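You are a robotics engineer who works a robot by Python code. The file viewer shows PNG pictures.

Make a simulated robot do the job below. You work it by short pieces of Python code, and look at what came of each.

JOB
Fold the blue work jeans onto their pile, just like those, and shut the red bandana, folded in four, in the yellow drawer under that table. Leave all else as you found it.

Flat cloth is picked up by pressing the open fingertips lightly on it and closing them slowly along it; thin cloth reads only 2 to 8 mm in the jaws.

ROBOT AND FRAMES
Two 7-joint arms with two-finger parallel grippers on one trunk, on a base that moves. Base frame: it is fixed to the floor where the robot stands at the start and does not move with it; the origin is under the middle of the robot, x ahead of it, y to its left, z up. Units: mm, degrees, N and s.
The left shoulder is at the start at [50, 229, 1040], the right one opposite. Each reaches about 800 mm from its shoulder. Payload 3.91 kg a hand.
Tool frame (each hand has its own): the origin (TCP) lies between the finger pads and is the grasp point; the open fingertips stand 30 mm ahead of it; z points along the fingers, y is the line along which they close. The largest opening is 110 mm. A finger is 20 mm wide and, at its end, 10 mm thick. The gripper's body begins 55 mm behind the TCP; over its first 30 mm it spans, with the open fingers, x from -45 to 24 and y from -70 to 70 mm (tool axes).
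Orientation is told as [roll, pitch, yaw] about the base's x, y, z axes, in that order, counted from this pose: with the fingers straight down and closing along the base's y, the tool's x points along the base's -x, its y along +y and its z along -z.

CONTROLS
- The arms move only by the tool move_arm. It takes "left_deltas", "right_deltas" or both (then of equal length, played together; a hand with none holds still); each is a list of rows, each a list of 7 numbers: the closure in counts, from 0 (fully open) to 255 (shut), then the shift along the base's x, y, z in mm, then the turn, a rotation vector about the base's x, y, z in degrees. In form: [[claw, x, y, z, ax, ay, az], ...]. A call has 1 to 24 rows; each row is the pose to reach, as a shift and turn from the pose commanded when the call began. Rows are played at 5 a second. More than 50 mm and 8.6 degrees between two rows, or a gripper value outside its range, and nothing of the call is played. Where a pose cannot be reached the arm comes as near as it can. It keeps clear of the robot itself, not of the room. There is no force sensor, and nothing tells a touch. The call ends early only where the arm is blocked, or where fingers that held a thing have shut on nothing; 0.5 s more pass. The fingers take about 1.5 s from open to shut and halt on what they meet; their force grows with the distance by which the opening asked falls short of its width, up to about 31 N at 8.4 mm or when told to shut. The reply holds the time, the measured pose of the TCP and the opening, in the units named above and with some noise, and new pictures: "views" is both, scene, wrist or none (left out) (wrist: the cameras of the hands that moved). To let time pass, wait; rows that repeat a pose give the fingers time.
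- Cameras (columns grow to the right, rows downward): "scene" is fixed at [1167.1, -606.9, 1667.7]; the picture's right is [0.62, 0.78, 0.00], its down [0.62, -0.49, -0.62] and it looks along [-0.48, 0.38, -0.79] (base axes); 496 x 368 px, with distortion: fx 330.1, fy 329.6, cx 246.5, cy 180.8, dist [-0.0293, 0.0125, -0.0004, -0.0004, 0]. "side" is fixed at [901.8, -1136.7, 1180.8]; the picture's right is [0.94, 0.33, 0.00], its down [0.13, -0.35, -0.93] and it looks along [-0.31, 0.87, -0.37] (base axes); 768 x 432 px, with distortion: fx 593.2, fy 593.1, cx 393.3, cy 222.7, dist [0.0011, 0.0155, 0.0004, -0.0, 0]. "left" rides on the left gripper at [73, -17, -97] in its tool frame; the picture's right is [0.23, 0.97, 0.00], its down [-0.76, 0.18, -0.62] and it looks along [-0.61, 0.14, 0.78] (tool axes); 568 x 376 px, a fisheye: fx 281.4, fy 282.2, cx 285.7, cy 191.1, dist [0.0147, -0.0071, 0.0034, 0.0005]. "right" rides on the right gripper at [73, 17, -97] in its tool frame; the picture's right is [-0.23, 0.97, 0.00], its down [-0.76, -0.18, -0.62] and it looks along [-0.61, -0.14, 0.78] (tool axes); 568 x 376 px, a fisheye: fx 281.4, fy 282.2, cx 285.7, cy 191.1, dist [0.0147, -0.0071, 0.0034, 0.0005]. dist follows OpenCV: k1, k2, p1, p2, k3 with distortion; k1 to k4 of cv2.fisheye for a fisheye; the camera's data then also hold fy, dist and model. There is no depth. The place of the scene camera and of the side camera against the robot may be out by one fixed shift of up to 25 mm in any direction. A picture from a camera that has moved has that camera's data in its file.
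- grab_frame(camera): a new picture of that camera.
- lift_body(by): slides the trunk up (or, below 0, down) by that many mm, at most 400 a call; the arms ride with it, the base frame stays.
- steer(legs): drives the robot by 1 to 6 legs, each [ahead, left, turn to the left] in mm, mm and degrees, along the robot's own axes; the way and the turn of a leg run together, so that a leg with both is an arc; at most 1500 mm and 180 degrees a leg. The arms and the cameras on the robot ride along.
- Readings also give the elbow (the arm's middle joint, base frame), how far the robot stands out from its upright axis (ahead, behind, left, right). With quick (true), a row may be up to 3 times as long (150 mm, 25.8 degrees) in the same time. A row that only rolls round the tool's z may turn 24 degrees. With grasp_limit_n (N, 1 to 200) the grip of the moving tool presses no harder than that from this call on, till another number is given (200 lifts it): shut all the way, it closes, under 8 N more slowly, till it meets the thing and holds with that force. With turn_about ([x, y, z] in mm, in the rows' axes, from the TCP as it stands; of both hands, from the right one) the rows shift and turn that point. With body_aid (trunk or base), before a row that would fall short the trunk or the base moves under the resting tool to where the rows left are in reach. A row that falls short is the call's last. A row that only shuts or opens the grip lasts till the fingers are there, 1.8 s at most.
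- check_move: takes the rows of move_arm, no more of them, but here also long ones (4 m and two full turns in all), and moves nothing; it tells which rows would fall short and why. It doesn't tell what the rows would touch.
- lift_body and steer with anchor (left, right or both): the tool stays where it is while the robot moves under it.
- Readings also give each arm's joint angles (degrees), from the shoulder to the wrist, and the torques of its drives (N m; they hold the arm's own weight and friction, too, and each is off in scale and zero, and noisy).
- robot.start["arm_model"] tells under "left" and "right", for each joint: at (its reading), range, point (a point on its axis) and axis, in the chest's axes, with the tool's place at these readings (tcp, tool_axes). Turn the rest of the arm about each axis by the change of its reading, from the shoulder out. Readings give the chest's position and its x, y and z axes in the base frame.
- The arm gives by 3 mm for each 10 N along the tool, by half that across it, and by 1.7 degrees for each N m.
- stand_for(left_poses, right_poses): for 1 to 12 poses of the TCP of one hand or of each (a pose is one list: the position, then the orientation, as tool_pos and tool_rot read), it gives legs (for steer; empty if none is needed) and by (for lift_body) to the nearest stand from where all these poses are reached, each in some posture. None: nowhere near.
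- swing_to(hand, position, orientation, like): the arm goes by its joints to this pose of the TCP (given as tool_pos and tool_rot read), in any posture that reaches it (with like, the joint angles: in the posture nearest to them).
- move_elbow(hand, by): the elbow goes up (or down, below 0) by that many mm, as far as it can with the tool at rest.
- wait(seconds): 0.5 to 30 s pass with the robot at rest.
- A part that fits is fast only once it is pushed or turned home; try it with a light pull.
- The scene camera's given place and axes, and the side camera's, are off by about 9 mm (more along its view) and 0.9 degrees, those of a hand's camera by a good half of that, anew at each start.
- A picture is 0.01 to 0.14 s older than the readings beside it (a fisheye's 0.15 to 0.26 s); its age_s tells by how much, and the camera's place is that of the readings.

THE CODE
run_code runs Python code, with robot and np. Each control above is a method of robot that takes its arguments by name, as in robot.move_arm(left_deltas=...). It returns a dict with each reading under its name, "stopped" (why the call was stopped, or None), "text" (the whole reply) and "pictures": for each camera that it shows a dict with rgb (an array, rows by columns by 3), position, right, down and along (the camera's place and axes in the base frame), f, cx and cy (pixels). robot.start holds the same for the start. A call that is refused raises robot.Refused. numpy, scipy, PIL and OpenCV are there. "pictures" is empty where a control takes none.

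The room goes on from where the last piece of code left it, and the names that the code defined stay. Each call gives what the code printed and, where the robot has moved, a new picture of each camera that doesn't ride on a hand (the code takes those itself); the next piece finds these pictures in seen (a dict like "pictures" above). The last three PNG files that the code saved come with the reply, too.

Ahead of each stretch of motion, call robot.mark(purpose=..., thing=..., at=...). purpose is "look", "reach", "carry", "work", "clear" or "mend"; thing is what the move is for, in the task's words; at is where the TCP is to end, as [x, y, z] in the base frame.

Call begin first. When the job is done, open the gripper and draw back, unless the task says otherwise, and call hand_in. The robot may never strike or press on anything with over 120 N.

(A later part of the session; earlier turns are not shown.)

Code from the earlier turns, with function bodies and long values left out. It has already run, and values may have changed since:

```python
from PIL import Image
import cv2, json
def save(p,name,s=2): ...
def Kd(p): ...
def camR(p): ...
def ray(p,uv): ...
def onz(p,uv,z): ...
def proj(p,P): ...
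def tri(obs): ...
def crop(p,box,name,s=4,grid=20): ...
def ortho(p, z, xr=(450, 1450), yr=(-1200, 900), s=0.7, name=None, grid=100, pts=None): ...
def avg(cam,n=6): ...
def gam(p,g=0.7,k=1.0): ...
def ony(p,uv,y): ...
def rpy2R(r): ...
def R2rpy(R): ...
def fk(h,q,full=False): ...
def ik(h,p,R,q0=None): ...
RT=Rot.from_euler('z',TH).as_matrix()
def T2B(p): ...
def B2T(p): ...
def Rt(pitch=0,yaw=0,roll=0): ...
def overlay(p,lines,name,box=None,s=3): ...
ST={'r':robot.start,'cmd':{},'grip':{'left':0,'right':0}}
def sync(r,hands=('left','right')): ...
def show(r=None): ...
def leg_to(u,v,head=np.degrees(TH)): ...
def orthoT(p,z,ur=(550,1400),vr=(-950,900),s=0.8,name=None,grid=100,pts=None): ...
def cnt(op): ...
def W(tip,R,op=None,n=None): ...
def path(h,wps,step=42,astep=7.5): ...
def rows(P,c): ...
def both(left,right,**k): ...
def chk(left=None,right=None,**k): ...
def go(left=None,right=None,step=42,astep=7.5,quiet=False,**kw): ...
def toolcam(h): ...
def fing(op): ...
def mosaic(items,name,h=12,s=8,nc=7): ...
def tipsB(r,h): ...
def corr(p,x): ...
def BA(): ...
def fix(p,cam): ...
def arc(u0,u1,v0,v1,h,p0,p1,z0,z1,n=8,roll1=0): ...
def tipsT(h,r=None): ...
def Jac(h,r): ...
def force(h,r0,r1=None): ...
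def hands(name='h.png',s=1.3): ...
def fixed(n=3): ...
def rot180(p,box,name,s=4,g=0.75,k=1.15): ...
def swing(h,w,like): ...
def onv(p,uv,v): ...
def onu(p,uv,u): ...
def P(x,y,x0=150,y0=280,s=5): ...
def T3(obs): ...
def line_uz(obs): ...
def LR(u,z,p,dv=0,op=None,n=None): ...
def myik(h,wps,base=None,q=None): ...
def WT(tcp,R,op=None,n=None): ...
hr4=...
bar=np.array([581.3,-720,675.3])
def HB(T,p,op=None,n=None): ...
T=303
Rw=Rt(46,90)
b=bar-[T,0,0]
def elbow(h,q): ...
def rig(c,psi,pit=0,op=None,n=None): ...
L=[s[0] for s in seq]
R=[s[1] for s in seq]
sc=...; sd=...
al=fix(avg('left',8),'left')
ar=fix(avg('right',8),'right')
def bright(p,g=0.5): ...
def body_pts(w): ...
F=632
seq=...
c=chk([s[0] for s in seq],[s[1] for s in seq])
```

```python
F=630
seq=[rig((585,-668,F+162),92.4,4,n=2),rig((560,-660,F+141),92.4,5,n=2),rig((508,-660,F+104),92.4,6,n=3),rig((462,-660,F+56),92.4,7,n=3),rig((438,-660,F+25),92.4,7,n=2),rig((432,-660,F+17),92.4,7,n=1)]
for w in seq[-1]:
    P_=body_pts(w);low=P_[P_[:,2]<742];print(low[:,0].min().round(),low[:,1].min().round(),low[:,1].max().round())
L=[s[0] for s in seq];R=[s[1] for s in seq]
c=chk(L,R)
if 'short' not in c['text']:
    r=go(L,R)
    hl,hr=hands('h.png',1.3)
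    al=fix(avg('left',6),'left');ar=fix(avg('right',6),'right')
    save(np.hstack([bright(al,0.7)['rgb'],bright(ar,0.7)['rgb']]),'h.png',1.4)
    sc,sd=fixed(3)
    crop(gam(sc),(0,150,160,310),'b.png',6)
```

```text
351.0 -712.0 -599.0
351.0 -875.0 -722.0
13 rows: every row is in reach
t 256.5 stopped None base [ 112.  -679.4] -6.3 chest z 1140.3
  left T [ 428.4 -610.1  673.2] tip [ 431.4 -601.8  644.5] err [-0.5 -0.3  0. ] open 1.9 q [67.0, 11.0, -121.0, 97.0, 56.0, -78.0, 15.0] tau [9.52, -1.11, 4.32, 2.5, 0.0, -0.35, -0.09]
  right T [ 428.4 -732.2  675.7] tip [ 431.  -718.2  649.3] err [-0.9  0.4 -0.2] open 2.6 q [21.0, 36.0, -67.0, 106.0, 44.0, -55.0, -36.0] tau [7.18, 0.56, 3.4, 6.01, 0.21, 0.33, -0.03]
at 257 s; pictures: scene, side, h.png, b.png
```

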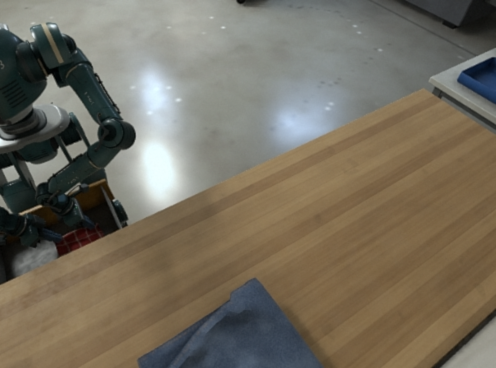

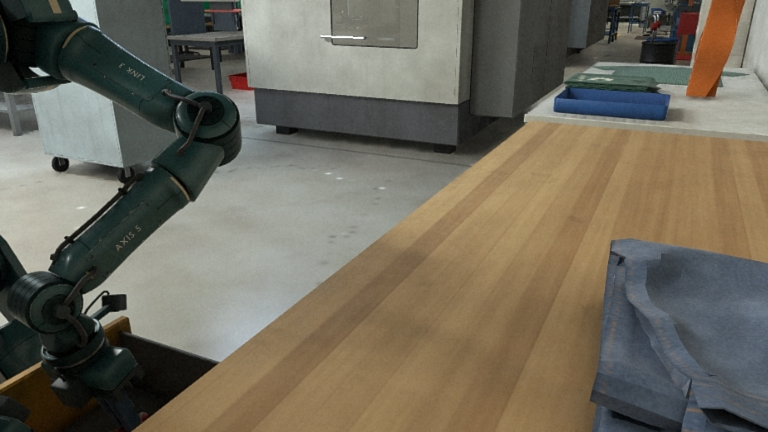

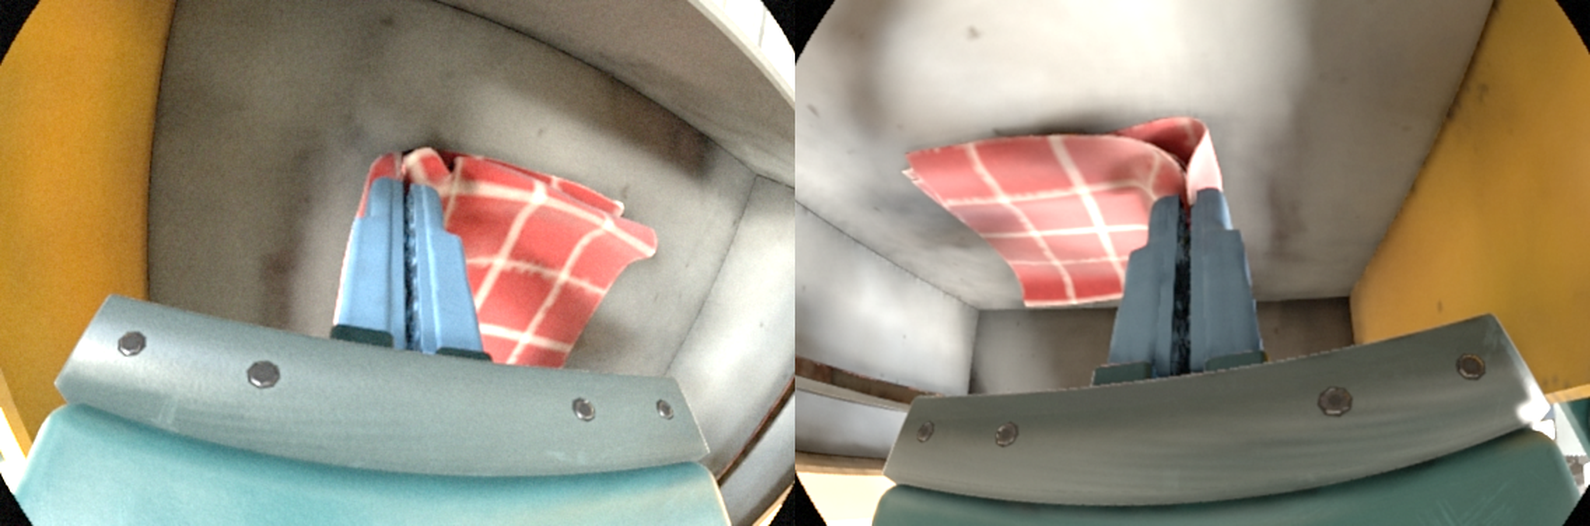

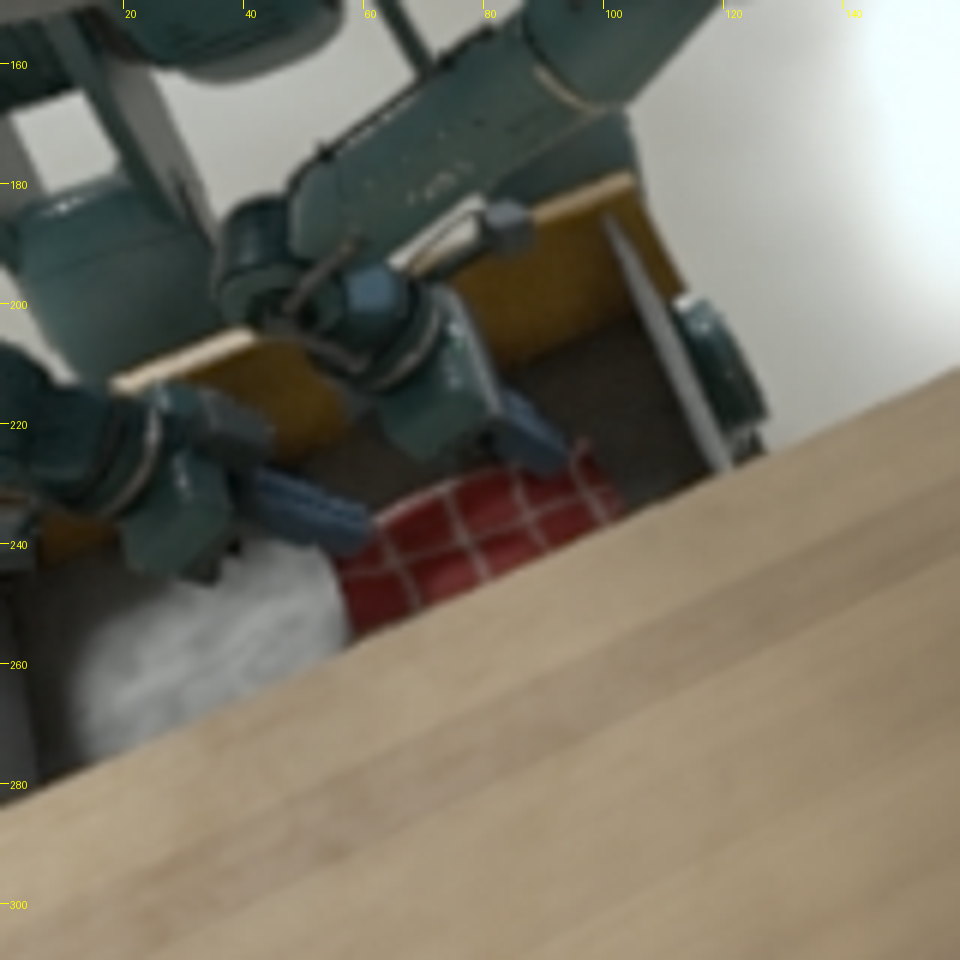

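```python
al6,ar6=al,ar
crop(bright(al,0.8),(240,80,500,280),'a.png',5)
crop(bright(ar,0.8),(60,60,330,240),'b.png',5)
```

```text
at 257 s; pictures: a.png, b.png
```

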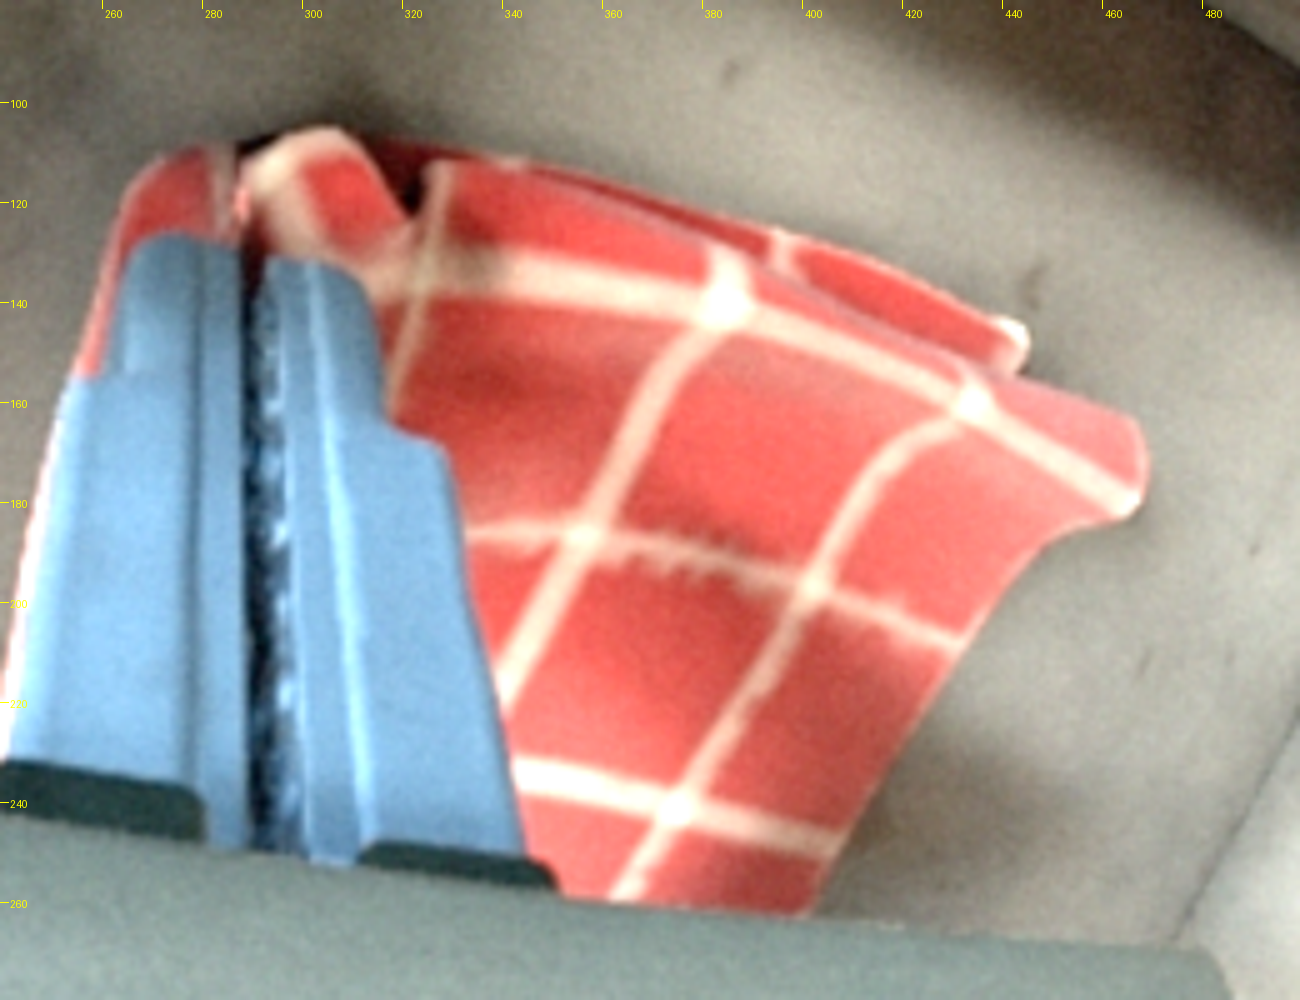

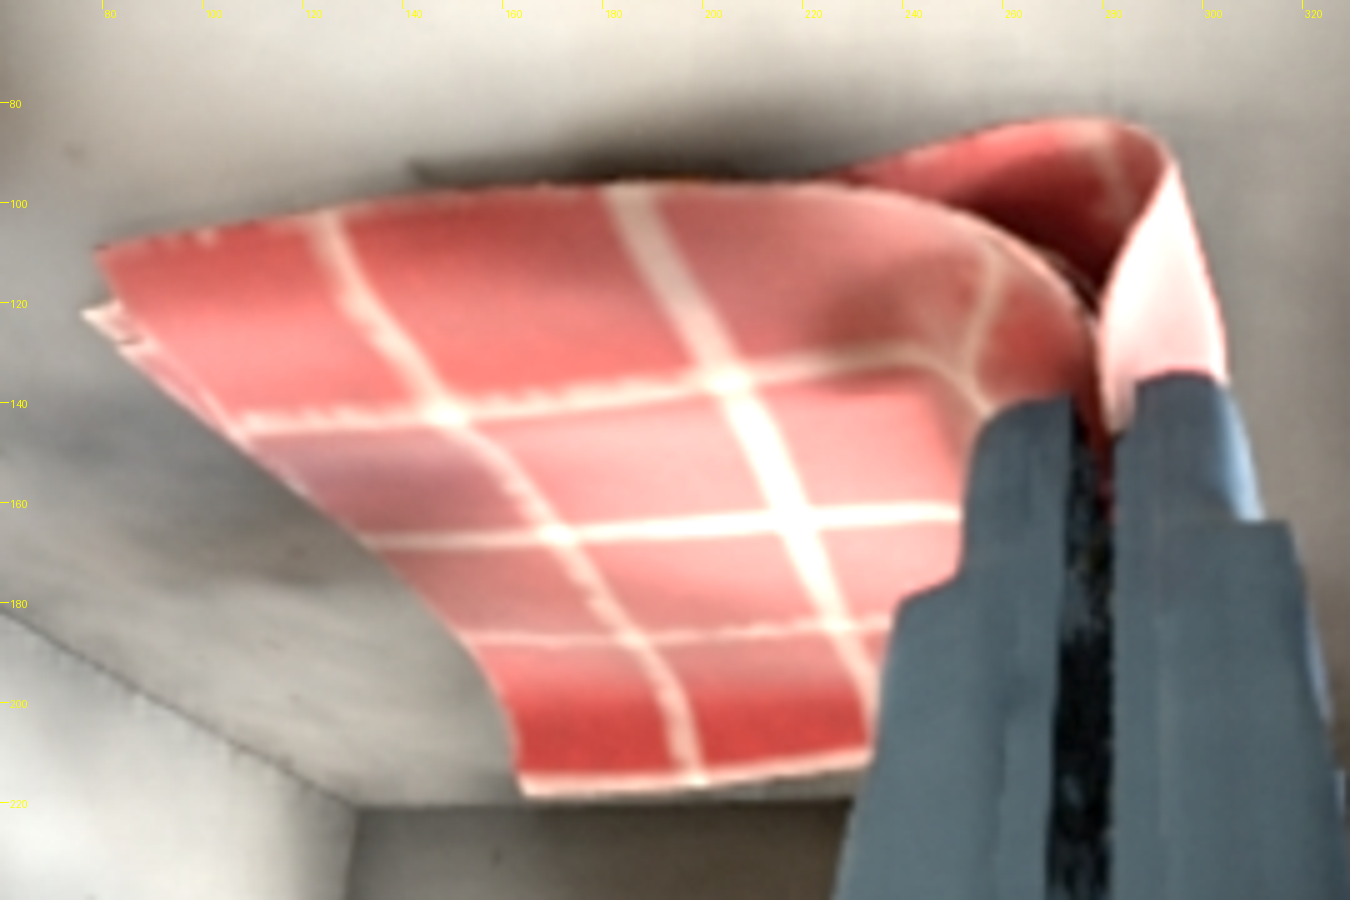

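```python
print(T3([(al,(403,196.5)),(ar,(187,186.5))]),T3([(al,(356,186.5)),(ar,(227,184))]),T3([(al,(375,241)),(ar,(171,166.5))]),T3([(al,(432,208)),(ar,(152,186))]),T3([(al,(465,180)),(ar,(164,217))]))
for z in (620,626,632):
    print(z,'lower corner',B2T(onz(al,np.array([444.,147]),z+8)).round(),'lower 40',B2T(onz(al,np.array([396.,129]),z+8)).round(),'right: top corner',B2T(onz(ar,np.array([79.,109]),z+6)).round(),'other',B2T(onz(ar,np.array([76.,122]),z+3)).round(),'bend',B2T(onz(ar,np.array([280.,84]),z+2)).round(),'dark?',B2T(onz(ar,np.array([142.,93]),z)).round())
print('back-left floor corner',T3([(al,(540,125)),(ar,(131,221))]))
```

```text
(array([ 538. , -626. ,  618.7]), [0.7, 0.7]) (array([ 496.4, -625.9,  618.2]), [1.8, 1.8]) (array([ 530.5, -667.6,  619.7]), [1.6, 1.6]) (array([ 575.2, -631.4,  617.9]), [1.1, 1.1]) (array([ 578. , -596.8,  637.2]), [1.8, 1.8])
620 lower corner [ 549. -579.  628.] lower 40 [ 503. -578.  628.] right: top corner [ 550. -757.  626.] other [ 568. -744.  623.] bend [ 429. -740.  622.] dark? [ 506. -749.  620.]
626 lower corner [ 543. -579.  634.] lower 40 [ 499. -578.  634.] right: top corner [ 541. -762.  632.] other [ 558. -750.  629.] bend [ 428. -746.  628.] dark? [ 500. -755.  626.]
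632 lower corner [ 537. -578.  640.] lower 40 [ 495. -578.  640.] right: top corner [ 533. -767.  638.] other [ 549. -755.  635.] bend [ 427. -752.  634.] dark? [ 495. -760.  632.]
back-left floor corner (array([ 694.6, -517.7,  615.9]), [0.8, 0.8])
at 257 s; pictures: none, as the robot has not moved
```

```python
for p,uvs in ((al,[(112,80),(106.5,160),(105.5,205)]),(ar,[(487,28),(445,125),(398,213)])):
    print([B2T(onz(p,np.array(uv,float),615.5)).round().tolist() for uv in uvs])
overlay(bright(al,0.7),[T2B(np.array([[335,-520,615.5],[335,-900,615.5]])),(T2B(np.array([[335,-520,735],[335,-900,735]])),(255,0,0))],'a.png',(0,0,568,376),2)
overlay(bright(ar,0.7),[T2B(np.array([[335,-520,615.5],[335,-900,615.5]])),(T2B(np.array([[335,-520,735],[335,-900,735]])),(255,0,0))],'b.png',(0,0,568,376),2)
```

```text
[[326.0, -587.0, 616.0], [326.0, -638.0, 616.0], [325.0, -671.0, 616.0]]
[[328.0, -770.0, 616.0], [327.0, -691.0, 616.0], [324.0, -512.0, 616.0]]
at 257 s; pictures: a.png, b.png
```

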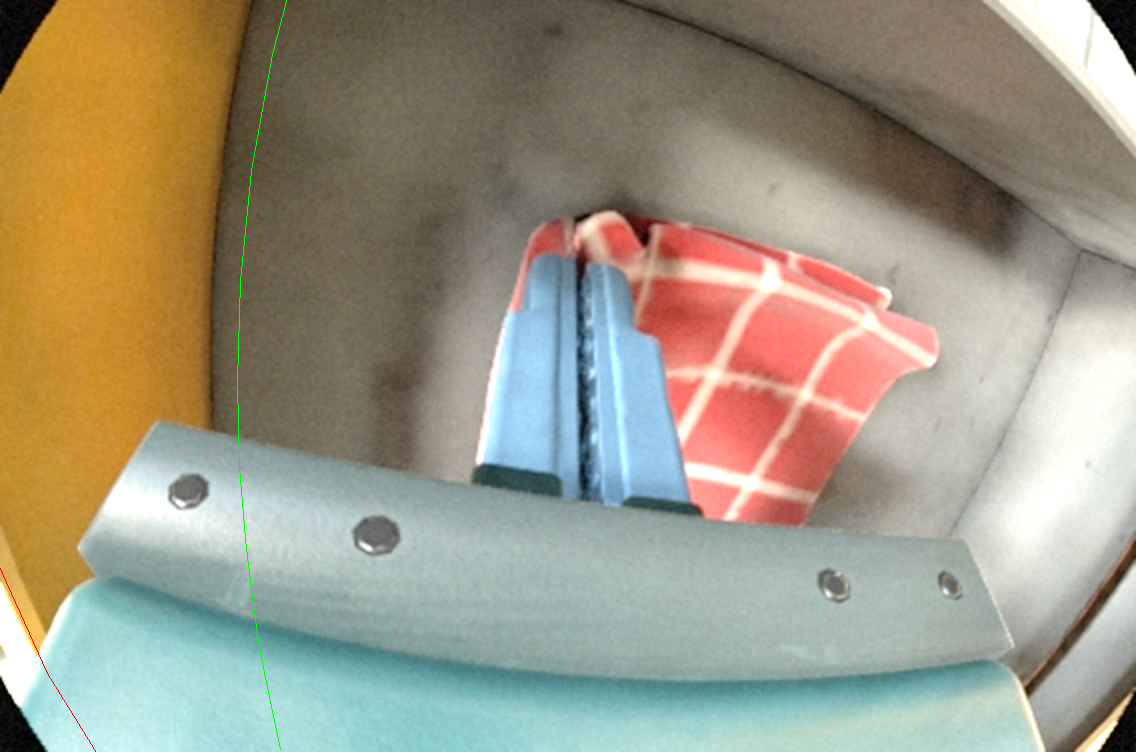

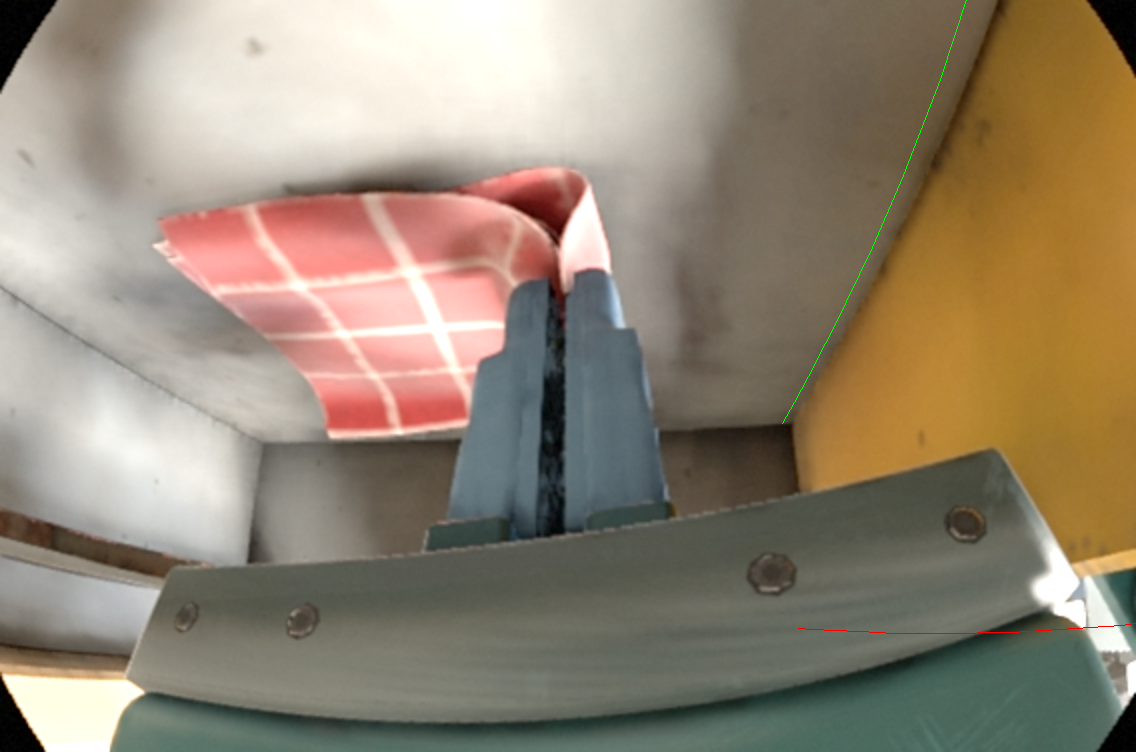

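```python
seq=[rig((420,-660,640),92.4,3,n=1),rig((411,-660,630),92.4,0,n=2)]
seq2=[rig((400,-660,631),92.4,-7,22,n=3),rig((388,-660,642),92.4,-15,24,n=2),rig((392,-660,675),92.4,-12,24,n=1),rig((425,-660,760),92.4,0,24,n=3)]
for s in seq+seq2:
    o=[]
    for w in s:
        P_=body_pts(w);low=P_[P_[:,2]<742];o.append((low[:,0].min().round(),low[:,1].min().round(),low[:,1].max().round()) if len(low) else None)
    print(o)
c=chk([s[0] for s in seq+seq2],[s[1] for s in seq+seq2])
if 'short' not in c['text']:
    r=go([s[0] for s in seq],[s[1] for s in seq])
    if not r['stopped'] and max(abs(r[h+'_tool_pos'][2]-ST['cmd'][h][0][2]) for h in ('left','right'))<3:
        robot.mark(purpose='clear',thing='red bandana',at=[round(float(x)) for x in seq2[-1][1]['p']])
        r=go([s[0] for s in seq2],[s[1] for s in seq2])
    al=fix(avg('left',6),'left');ar=fix(avg('right',6),'right')
    save(np.hstack([bright(al,0.7)['rgb'],bright(ar,0.7)['rgb']]),'h.png',1.4)
    orthoT(bright(al,0.8),619,(340,640),(-820,-520),3,'a.png',20)
    orthoT(bright(ar,0.8),619,(340,640),(-820,-520),3,'b.png',20)
```

```text
[(np.float64(345.0), np.float64(-712.0), np.float64(-599.0)), (np.float64(345.0), np.float64(-875.0), np.float64(-722.0))]
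[(np.float64(341.0), np.float64(-712.0), np.float64(-599.0)), (np.float64(341.0), np.float64(-875.0), np.float64(-716.0))]
[(np.float64(341.0), np.float64(-712.0), np.float64(-580.0)), (np.float64(341.0), np.float64(-875.0), np.float64(-716.0))]
[(np.float64(341.0), np.float64(-712.0), np.float64(-599.0)), (np.float64(339.0), np.float64(-875.0), np.float64(-716.0))]
[(np.float64(436.0), np.float64(-710.0), np.float64(-665.0)), (np.float64(369.0), np.float64(-854.0), np.float64(-777.0))]
[None, None]
12 rows: every row is in reach
t 257.6 stopped None base [ 112.  -679.4] -6.3 chest z 1140.3
  left T [ 410.5 -610.3  657.9] tip [ 410.3 -602.2  629. ] err [-0.9 -0.6  1.6] open 1.9 q [64.0, 11.0, -120.0, 94.0, 61.0, -76.0, 10.0] tau [8.93, -0.69, 3.39, 2.4, 0.05, -0.29, -0.02]
  right T [ 410.4 -732.3  659.5] tip [ 409.8 -718.2  633. ] err [-1.2  0.3  0.5] open 2.6 q [21.0, 36.0, -67.0, 103.0, 50.0, -56.0, -38.0] tau [6.57, 1.19, 3.28, 6.3, 0.29, 0.08, 0.0]
t 259.9 stopped None base [ 111.9 -679.5] -6.3 chest z 1138.8
  left T [ 424.2 -609.9  786.8] tip [ 424.  -601.6  758. ] err [-1.2 -0.2  0.5] open 25.2 q [79.0, 16.0, -112.0, 111.0, 73.0, -87.0, 12.0] tau [10.16, -0.22, 5.35, 1.11, -0.03, -0.33, -0.13]
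  right T [ 424.5 -733.1  789.9] tip [ 423.9 -719.   763.4] err [-1.1 -0.4  0.9] open 24.8 q [31.0, 40.0, -62.0, 121.0, 58.0, -73.0, -26.0] tau [8.34, 0.55, 3.88, 5.59, 0.23, 0.31, 0.05]
at 260 s; pictures: scene, side, h.png, a.png, b.png
```

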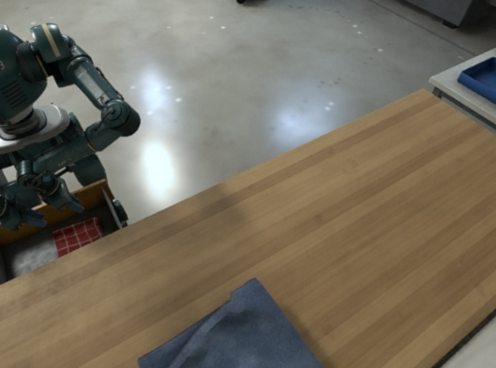

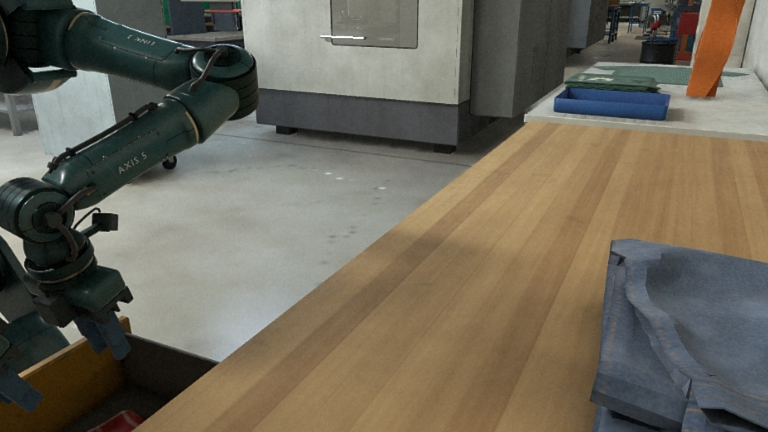

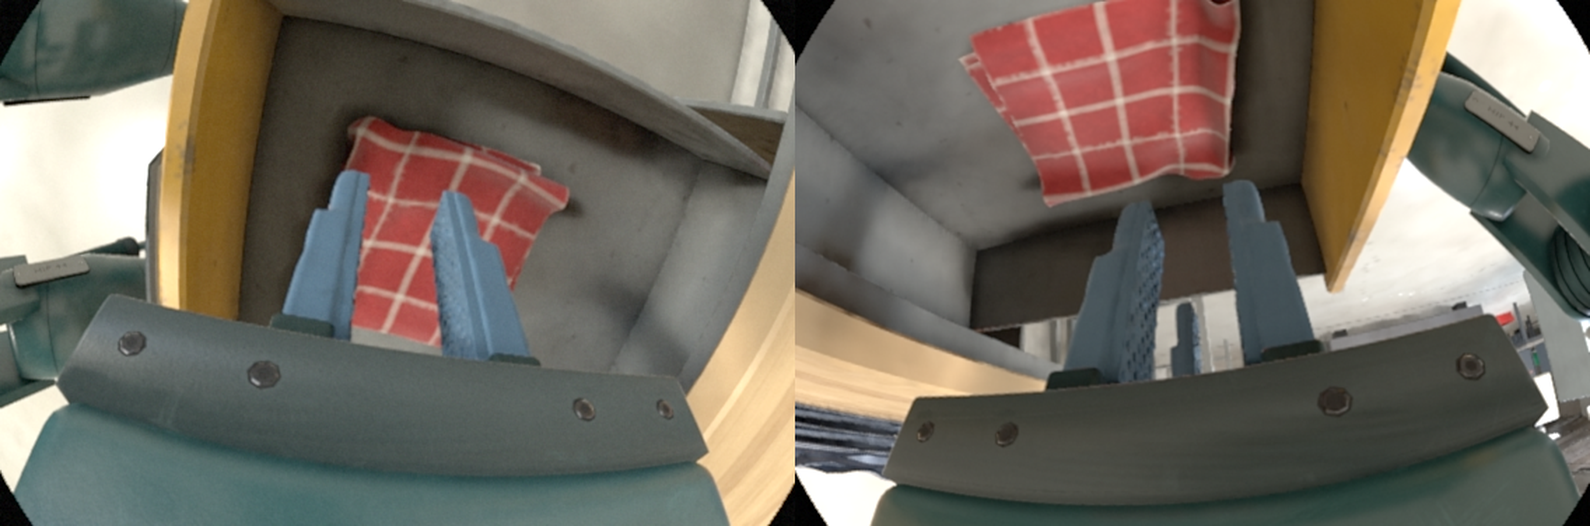

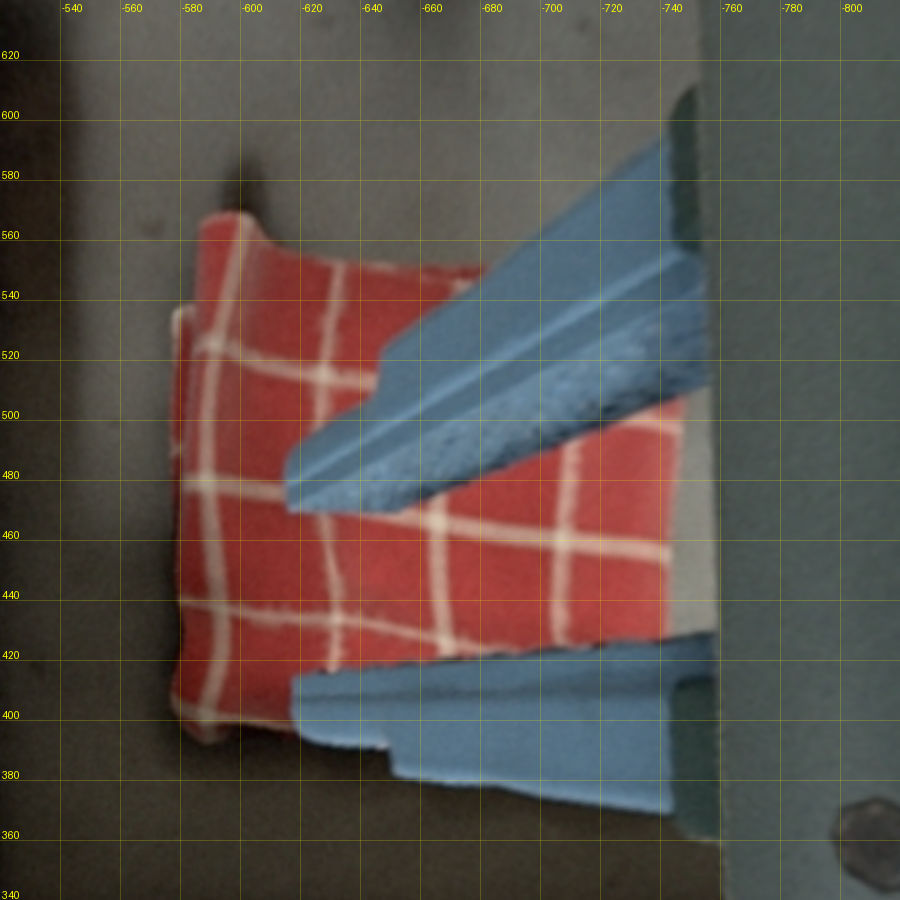

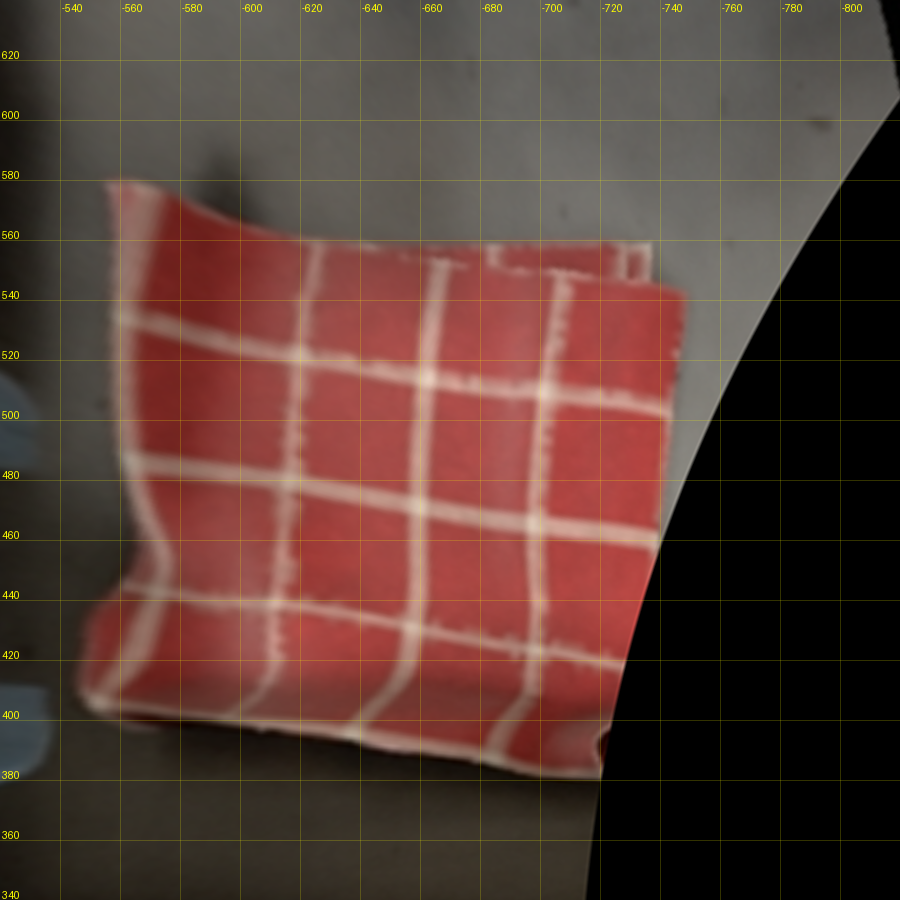

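```python
alF,arF=al,ar
L=[W((480,-540,850),Rt(18,-90),40,n=4)]
R=[W((432,-722,785),Rt(18,90,14),34,n=3),W((434,-716,784),Rt(34,90),34,n=3)]
c=chk(L,R)
if 'short' not in c['text']:
    robot.mark(purpose='reach',thing='yellow drawer',at=[round(float(x)) for x in HB(T,46)['p']])
    r=go(L,R)
    al=fix(avg('left',4),'left')
    orthoT(bright(al,0.8),619,(340,640),(-820,-520),3,'a.png',20)
    if not r['stopped']:
        r=robot.steer(legs=[leg_to(-46,-686)]);sync(r);show()
    hl,hr=hands('h.png',1.3)
    overlay(gam(hr),[T2B(np.array([b+[0,90,0],b+[0,-85,0]]))],'b.png',(0,0,568,376),2)
```

```text
6 rows: every row is in reach
t 261.6 stopped None base [ 112.  -679.4] -6.3 chest z 1138.3
  left T [ 469.6 -540.4  878.9] tip [ 478.9 -540.6  850.4] err [-1.2 -0.4  0.4] open 40.1 q [91.0, 44.0, -110.0, 134.0, 59.0, -77.0, 6.0] tau [8.53, -0.95, 4.51, 0.52, -0.29, -0.2, -0.08]
  right T [ 416.6 -716.5  809.2] tip [ 433.4 -716.5  784.4] err [-0.7 -0.5  0.3] open 34.0 q [35.0, 23.0, -85.0, 129.0, 3.0, -107.0, -4.0] tau [7.62, -1.62, 3.25, 6.04, -0.39, -0.04, -0.05]
t 263.2 stopped None base [ -47.2 -682.9] -6.4 chest z 1138.5
  left T [ 310.5 -547.7  879. ] tip [ 319.8 -547.9  850.5] err [0. 0. 0.] open 40.1 q [91.0, 44.0, -110.0, 134.0, 59.0, -77.0, 6.0] tau [9.11, -0.52, 4.77, 0.94, -0.33, -0.14, -0.1]
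  right T [ 257.  -723.8  809.4] tip [ 273.8 -723.8  784.5] err [0. 0. 0.] open 34.0 q [35.0, 23.0, -85.0, 130.0, 3.0, -107.0, -4.0] tau [7.17, -1.25, 3.26, 5.78, -0.48, -0.03, 0.02]
at 263 s; pictures: scene, side, a.png, h.png, b.png
```

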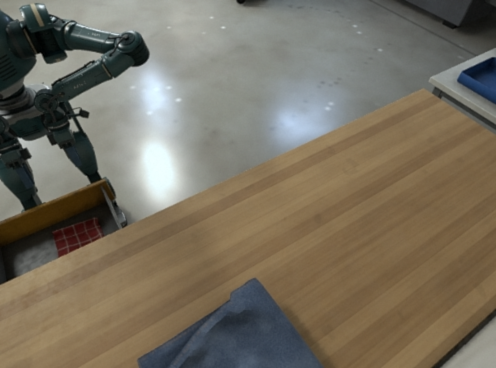

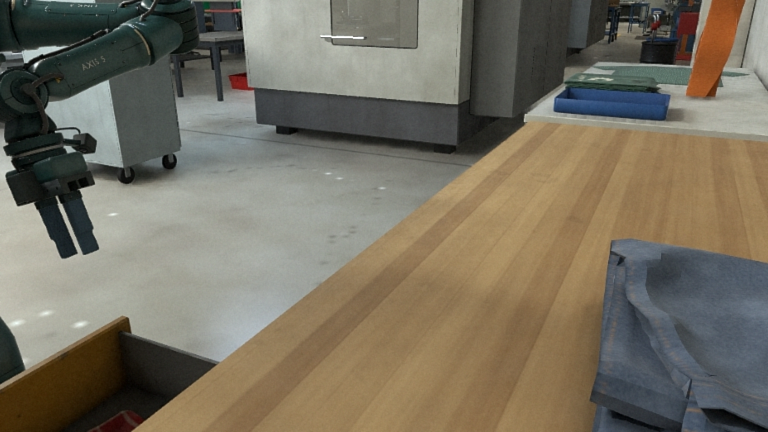

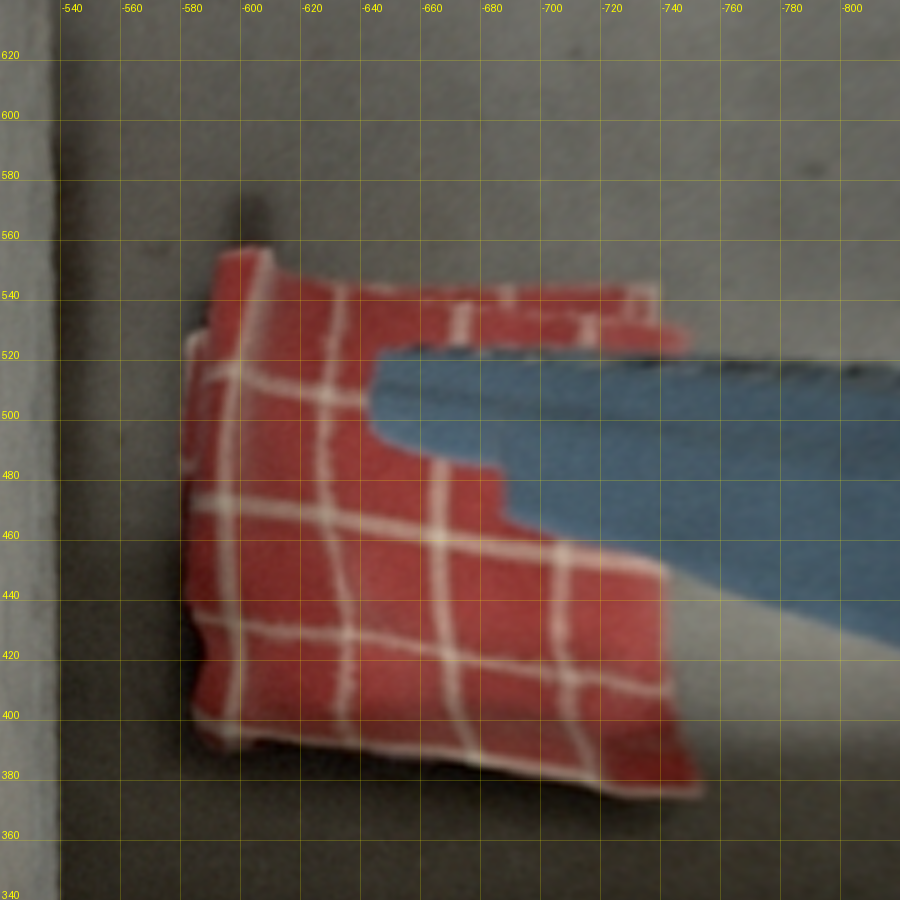

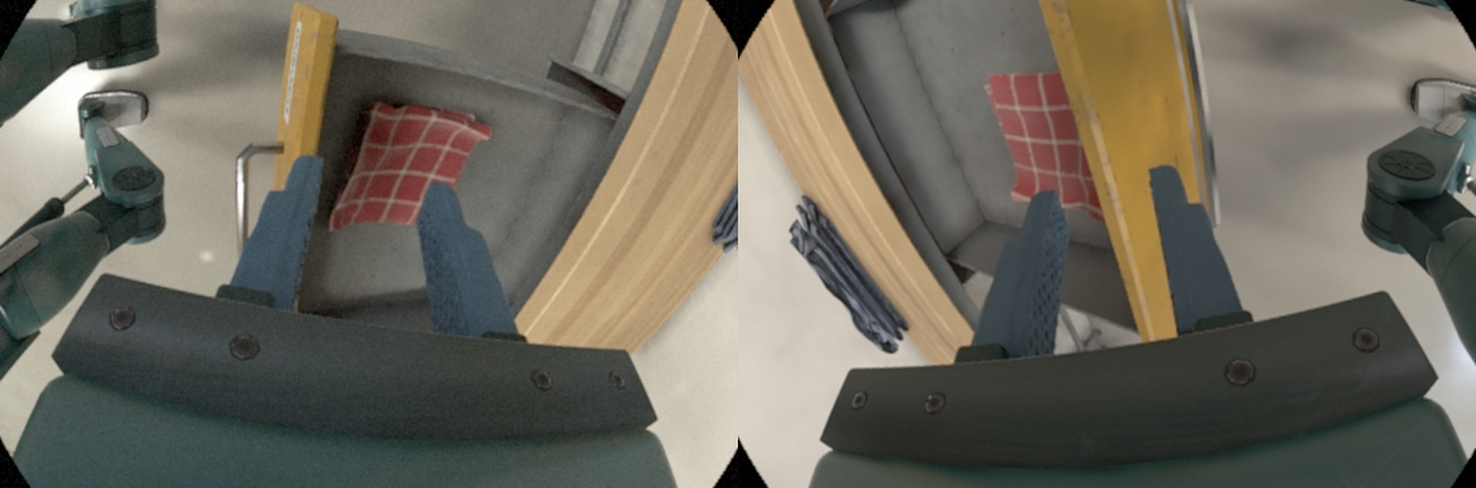

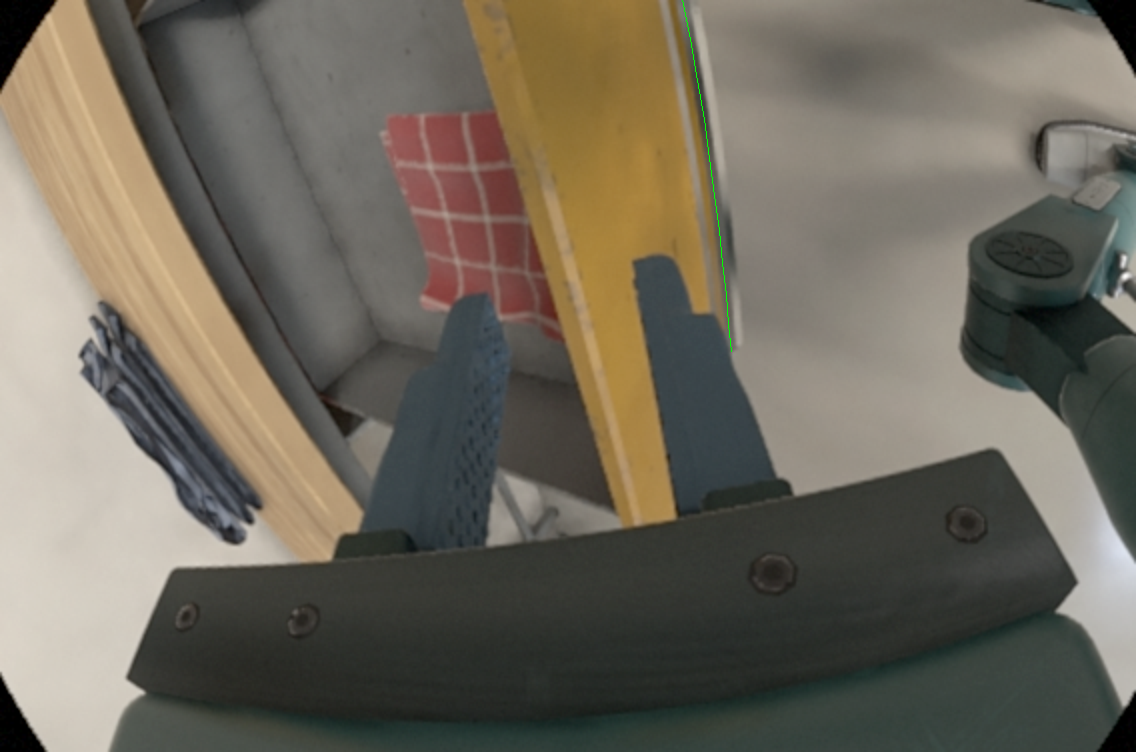

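```python
R=[WT(b-40*Rw[:,2],Rw,32,n=3),HB(T,46,30,n=2)]
push=[HB(T-12,47,n=1),HB(190,56,n=3),HB(40,58,n=4),HB(12,58,n=2),HB(-2,58,n=2)]
c=chk(None,R+push)
if 'short' not in c['text']:
    r=go(None,R+[HB(T,46,0,n=1)])
    assert 7<r['right_opening']<16 and not r['stopped']
    r0=r
    robot.mark(purpose='work',thing='yellow drawer',at=[round(float(x)) for x in HB(0,58)['p']])
    r=go(None,push)
    hl,hr=hands('h.png',1.3)
```

```text
17 rows: every row is in reach
t 265.3 stopped None base [ -47.9 -685.5] -6.6 chest z 1139.0
  left T [ 310.  -547.8  878.9] tip [ 319.3 -547.9  850.4] err [-0.5 -0.1 -0.1] open 40.1 q [91.0, 44.0, -110.0, 134.0, 59.0, -77.0, 6.0] tau [9.3, -0.62, 4.83, 1.0, -0.31, -0.13, -0.15]
  right T [ 269.8 -720.   680.5] tip [ 291.4 -719.9  659.7] err [-1.3 -0.  -1.7] open 11.7 q [29.0, 22.0, -98.0, 105.0, -20.0, -86.0, 9.0] tau [8.56, -1.93, 4.72, 6.65, -1.6, -0.36, -0.01]
t 268.2 stopped None base [ -47.9 -685.5] -6.6 chest z 1138.3
  left T [ 310.  -547.8  878.9] tip [ 319.3 -547.9  850.4] err [-0.5 -0.1 -0.1] open 40.1 q [91.0, 44.0, -110.0, 134.0, 59.0, -77.0, 6.0] tau [8.95, -0.07, 4.73, 0.85, -0.3, -0.09, -0.13]
  right T [ 572.5 -718.9  679.7] tip [ 597.8 -718.9  663.6] err [-2.3  1.1 -0.9] open 11.7 q [48.0, 2.0, -88.0, 46.0, -13.0, -43.0, 8.0] tau [18.52, -1.78, 5.03, 2.04, -1.36, -0.58, 0.1]
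at 268 s; pictures: scene, side, h.png
```

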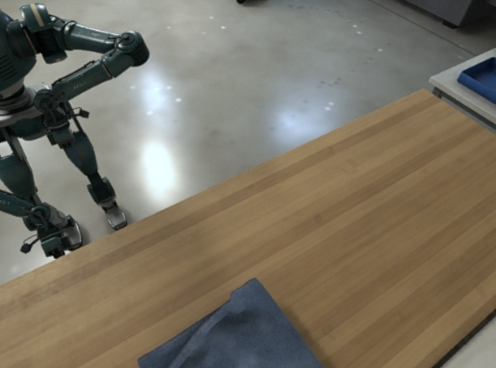

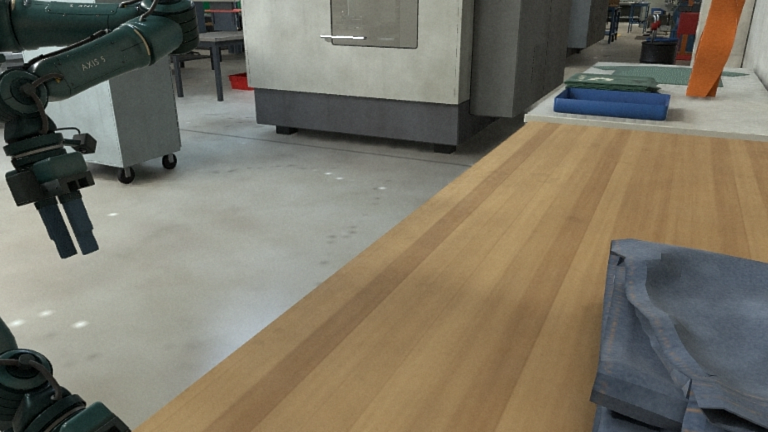

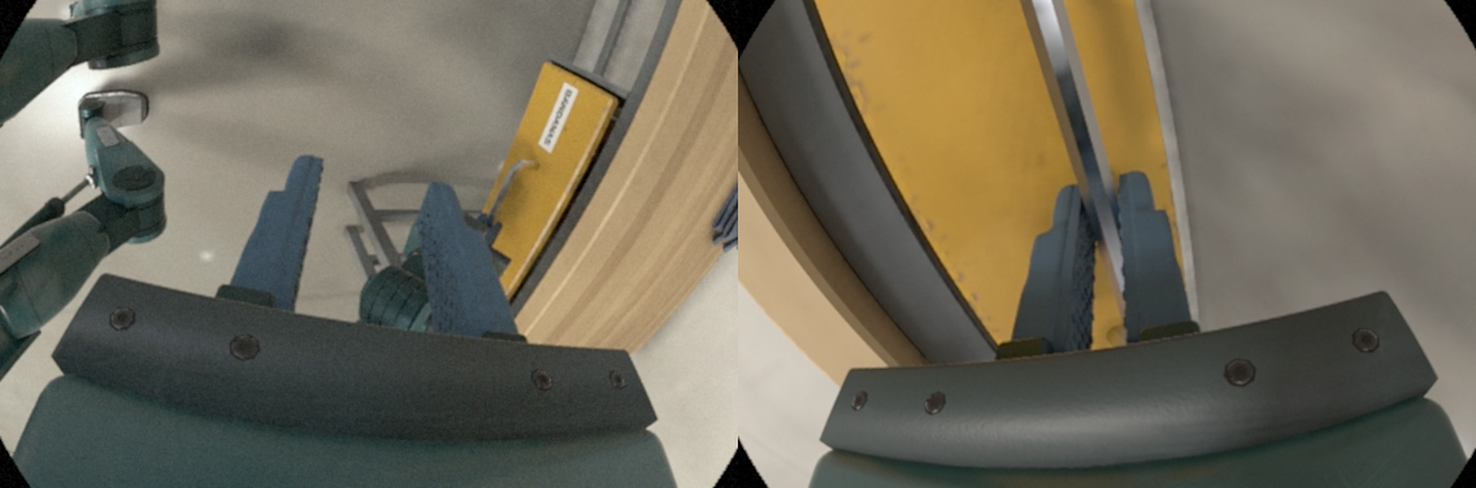

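```python
Rr=Rt(58,90)
R=[HB(-1,58,30,n=1),WT(bar-45*Rr[:,2],Rr,34,n=2),WT((515,-738,700),Rr,50,n=1),WT((420,-790,780),Rt(42,90),60,n=4)]
c=chk(None,R)
if 'short' not in c['text']:
    robot.mark(purpose='clear',thing='yellow drawer',at=[round(float(x)) for x in R[-1]['p']])
    r=go(None,R)
    al=fix(avg('left',6),'left');ar=fix(avg('right',6),'right')
    save(np.hstack([gam(al)['rgb'],gam(ar)['rgb']]),'h.png',1.3)
    # the drawer's front, rectified from before it was opened and from now
    def face(p,u0=618):
        vs=np.arange(-470,-960,-0.5);zs=np.arange(800,590,-0.5);V,Z=np.meshgrid(vs,zs)
        uv=proj(p,T2B(np.c_[np.full(V.size,u0),V.ravel(),Z.ravel()])).astype(np.float32)
        return cv2.remap(np.asarray(p['rgb']).astype(np.uint8),uv[:,0].reshape(V.shape),uv[:,1].reshape(V.shape),cv2.INTER_CUBIC)
    Image.fromarray(np.vstack([face(gam(hr4)),face(gam(ar)),face(gam(al))])).save('a.png')
    crop(gam(al),(350,20,540,260),'b.png',5)
```

```text
8 rows: every row is in reach
t 271.0 stopped None base [ -47.9 -685.5] -6.6 chest z 1139.0
  left T [ 310.  -547.8  878.9] tip [ 319.3 -547.9  850.4] err [-0.5 -0.1 -0.1] open 40.1 q [91.0, 44.0, -110.0, 134.0, 59.0, -77.0, 6.0] tau [9.31, -0.76, 4.66, 0.89, -0.32, -0.1, -0.11]
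  right T [ 420.6 -789.6  779.6] tip [ 440.7 -789.5  757.3] err [ 0.6  0.4 -0.4] open 60.7 q [50.0, 35.0, -87.0, 110.0, 11.0, -75.0, -6.0] tau [10.76, -0.14, 5.27, 4.4, -0.48, 0.07, -0.05]
at 271 s; pictures: scene, side, h.png, a.png, b.png
```

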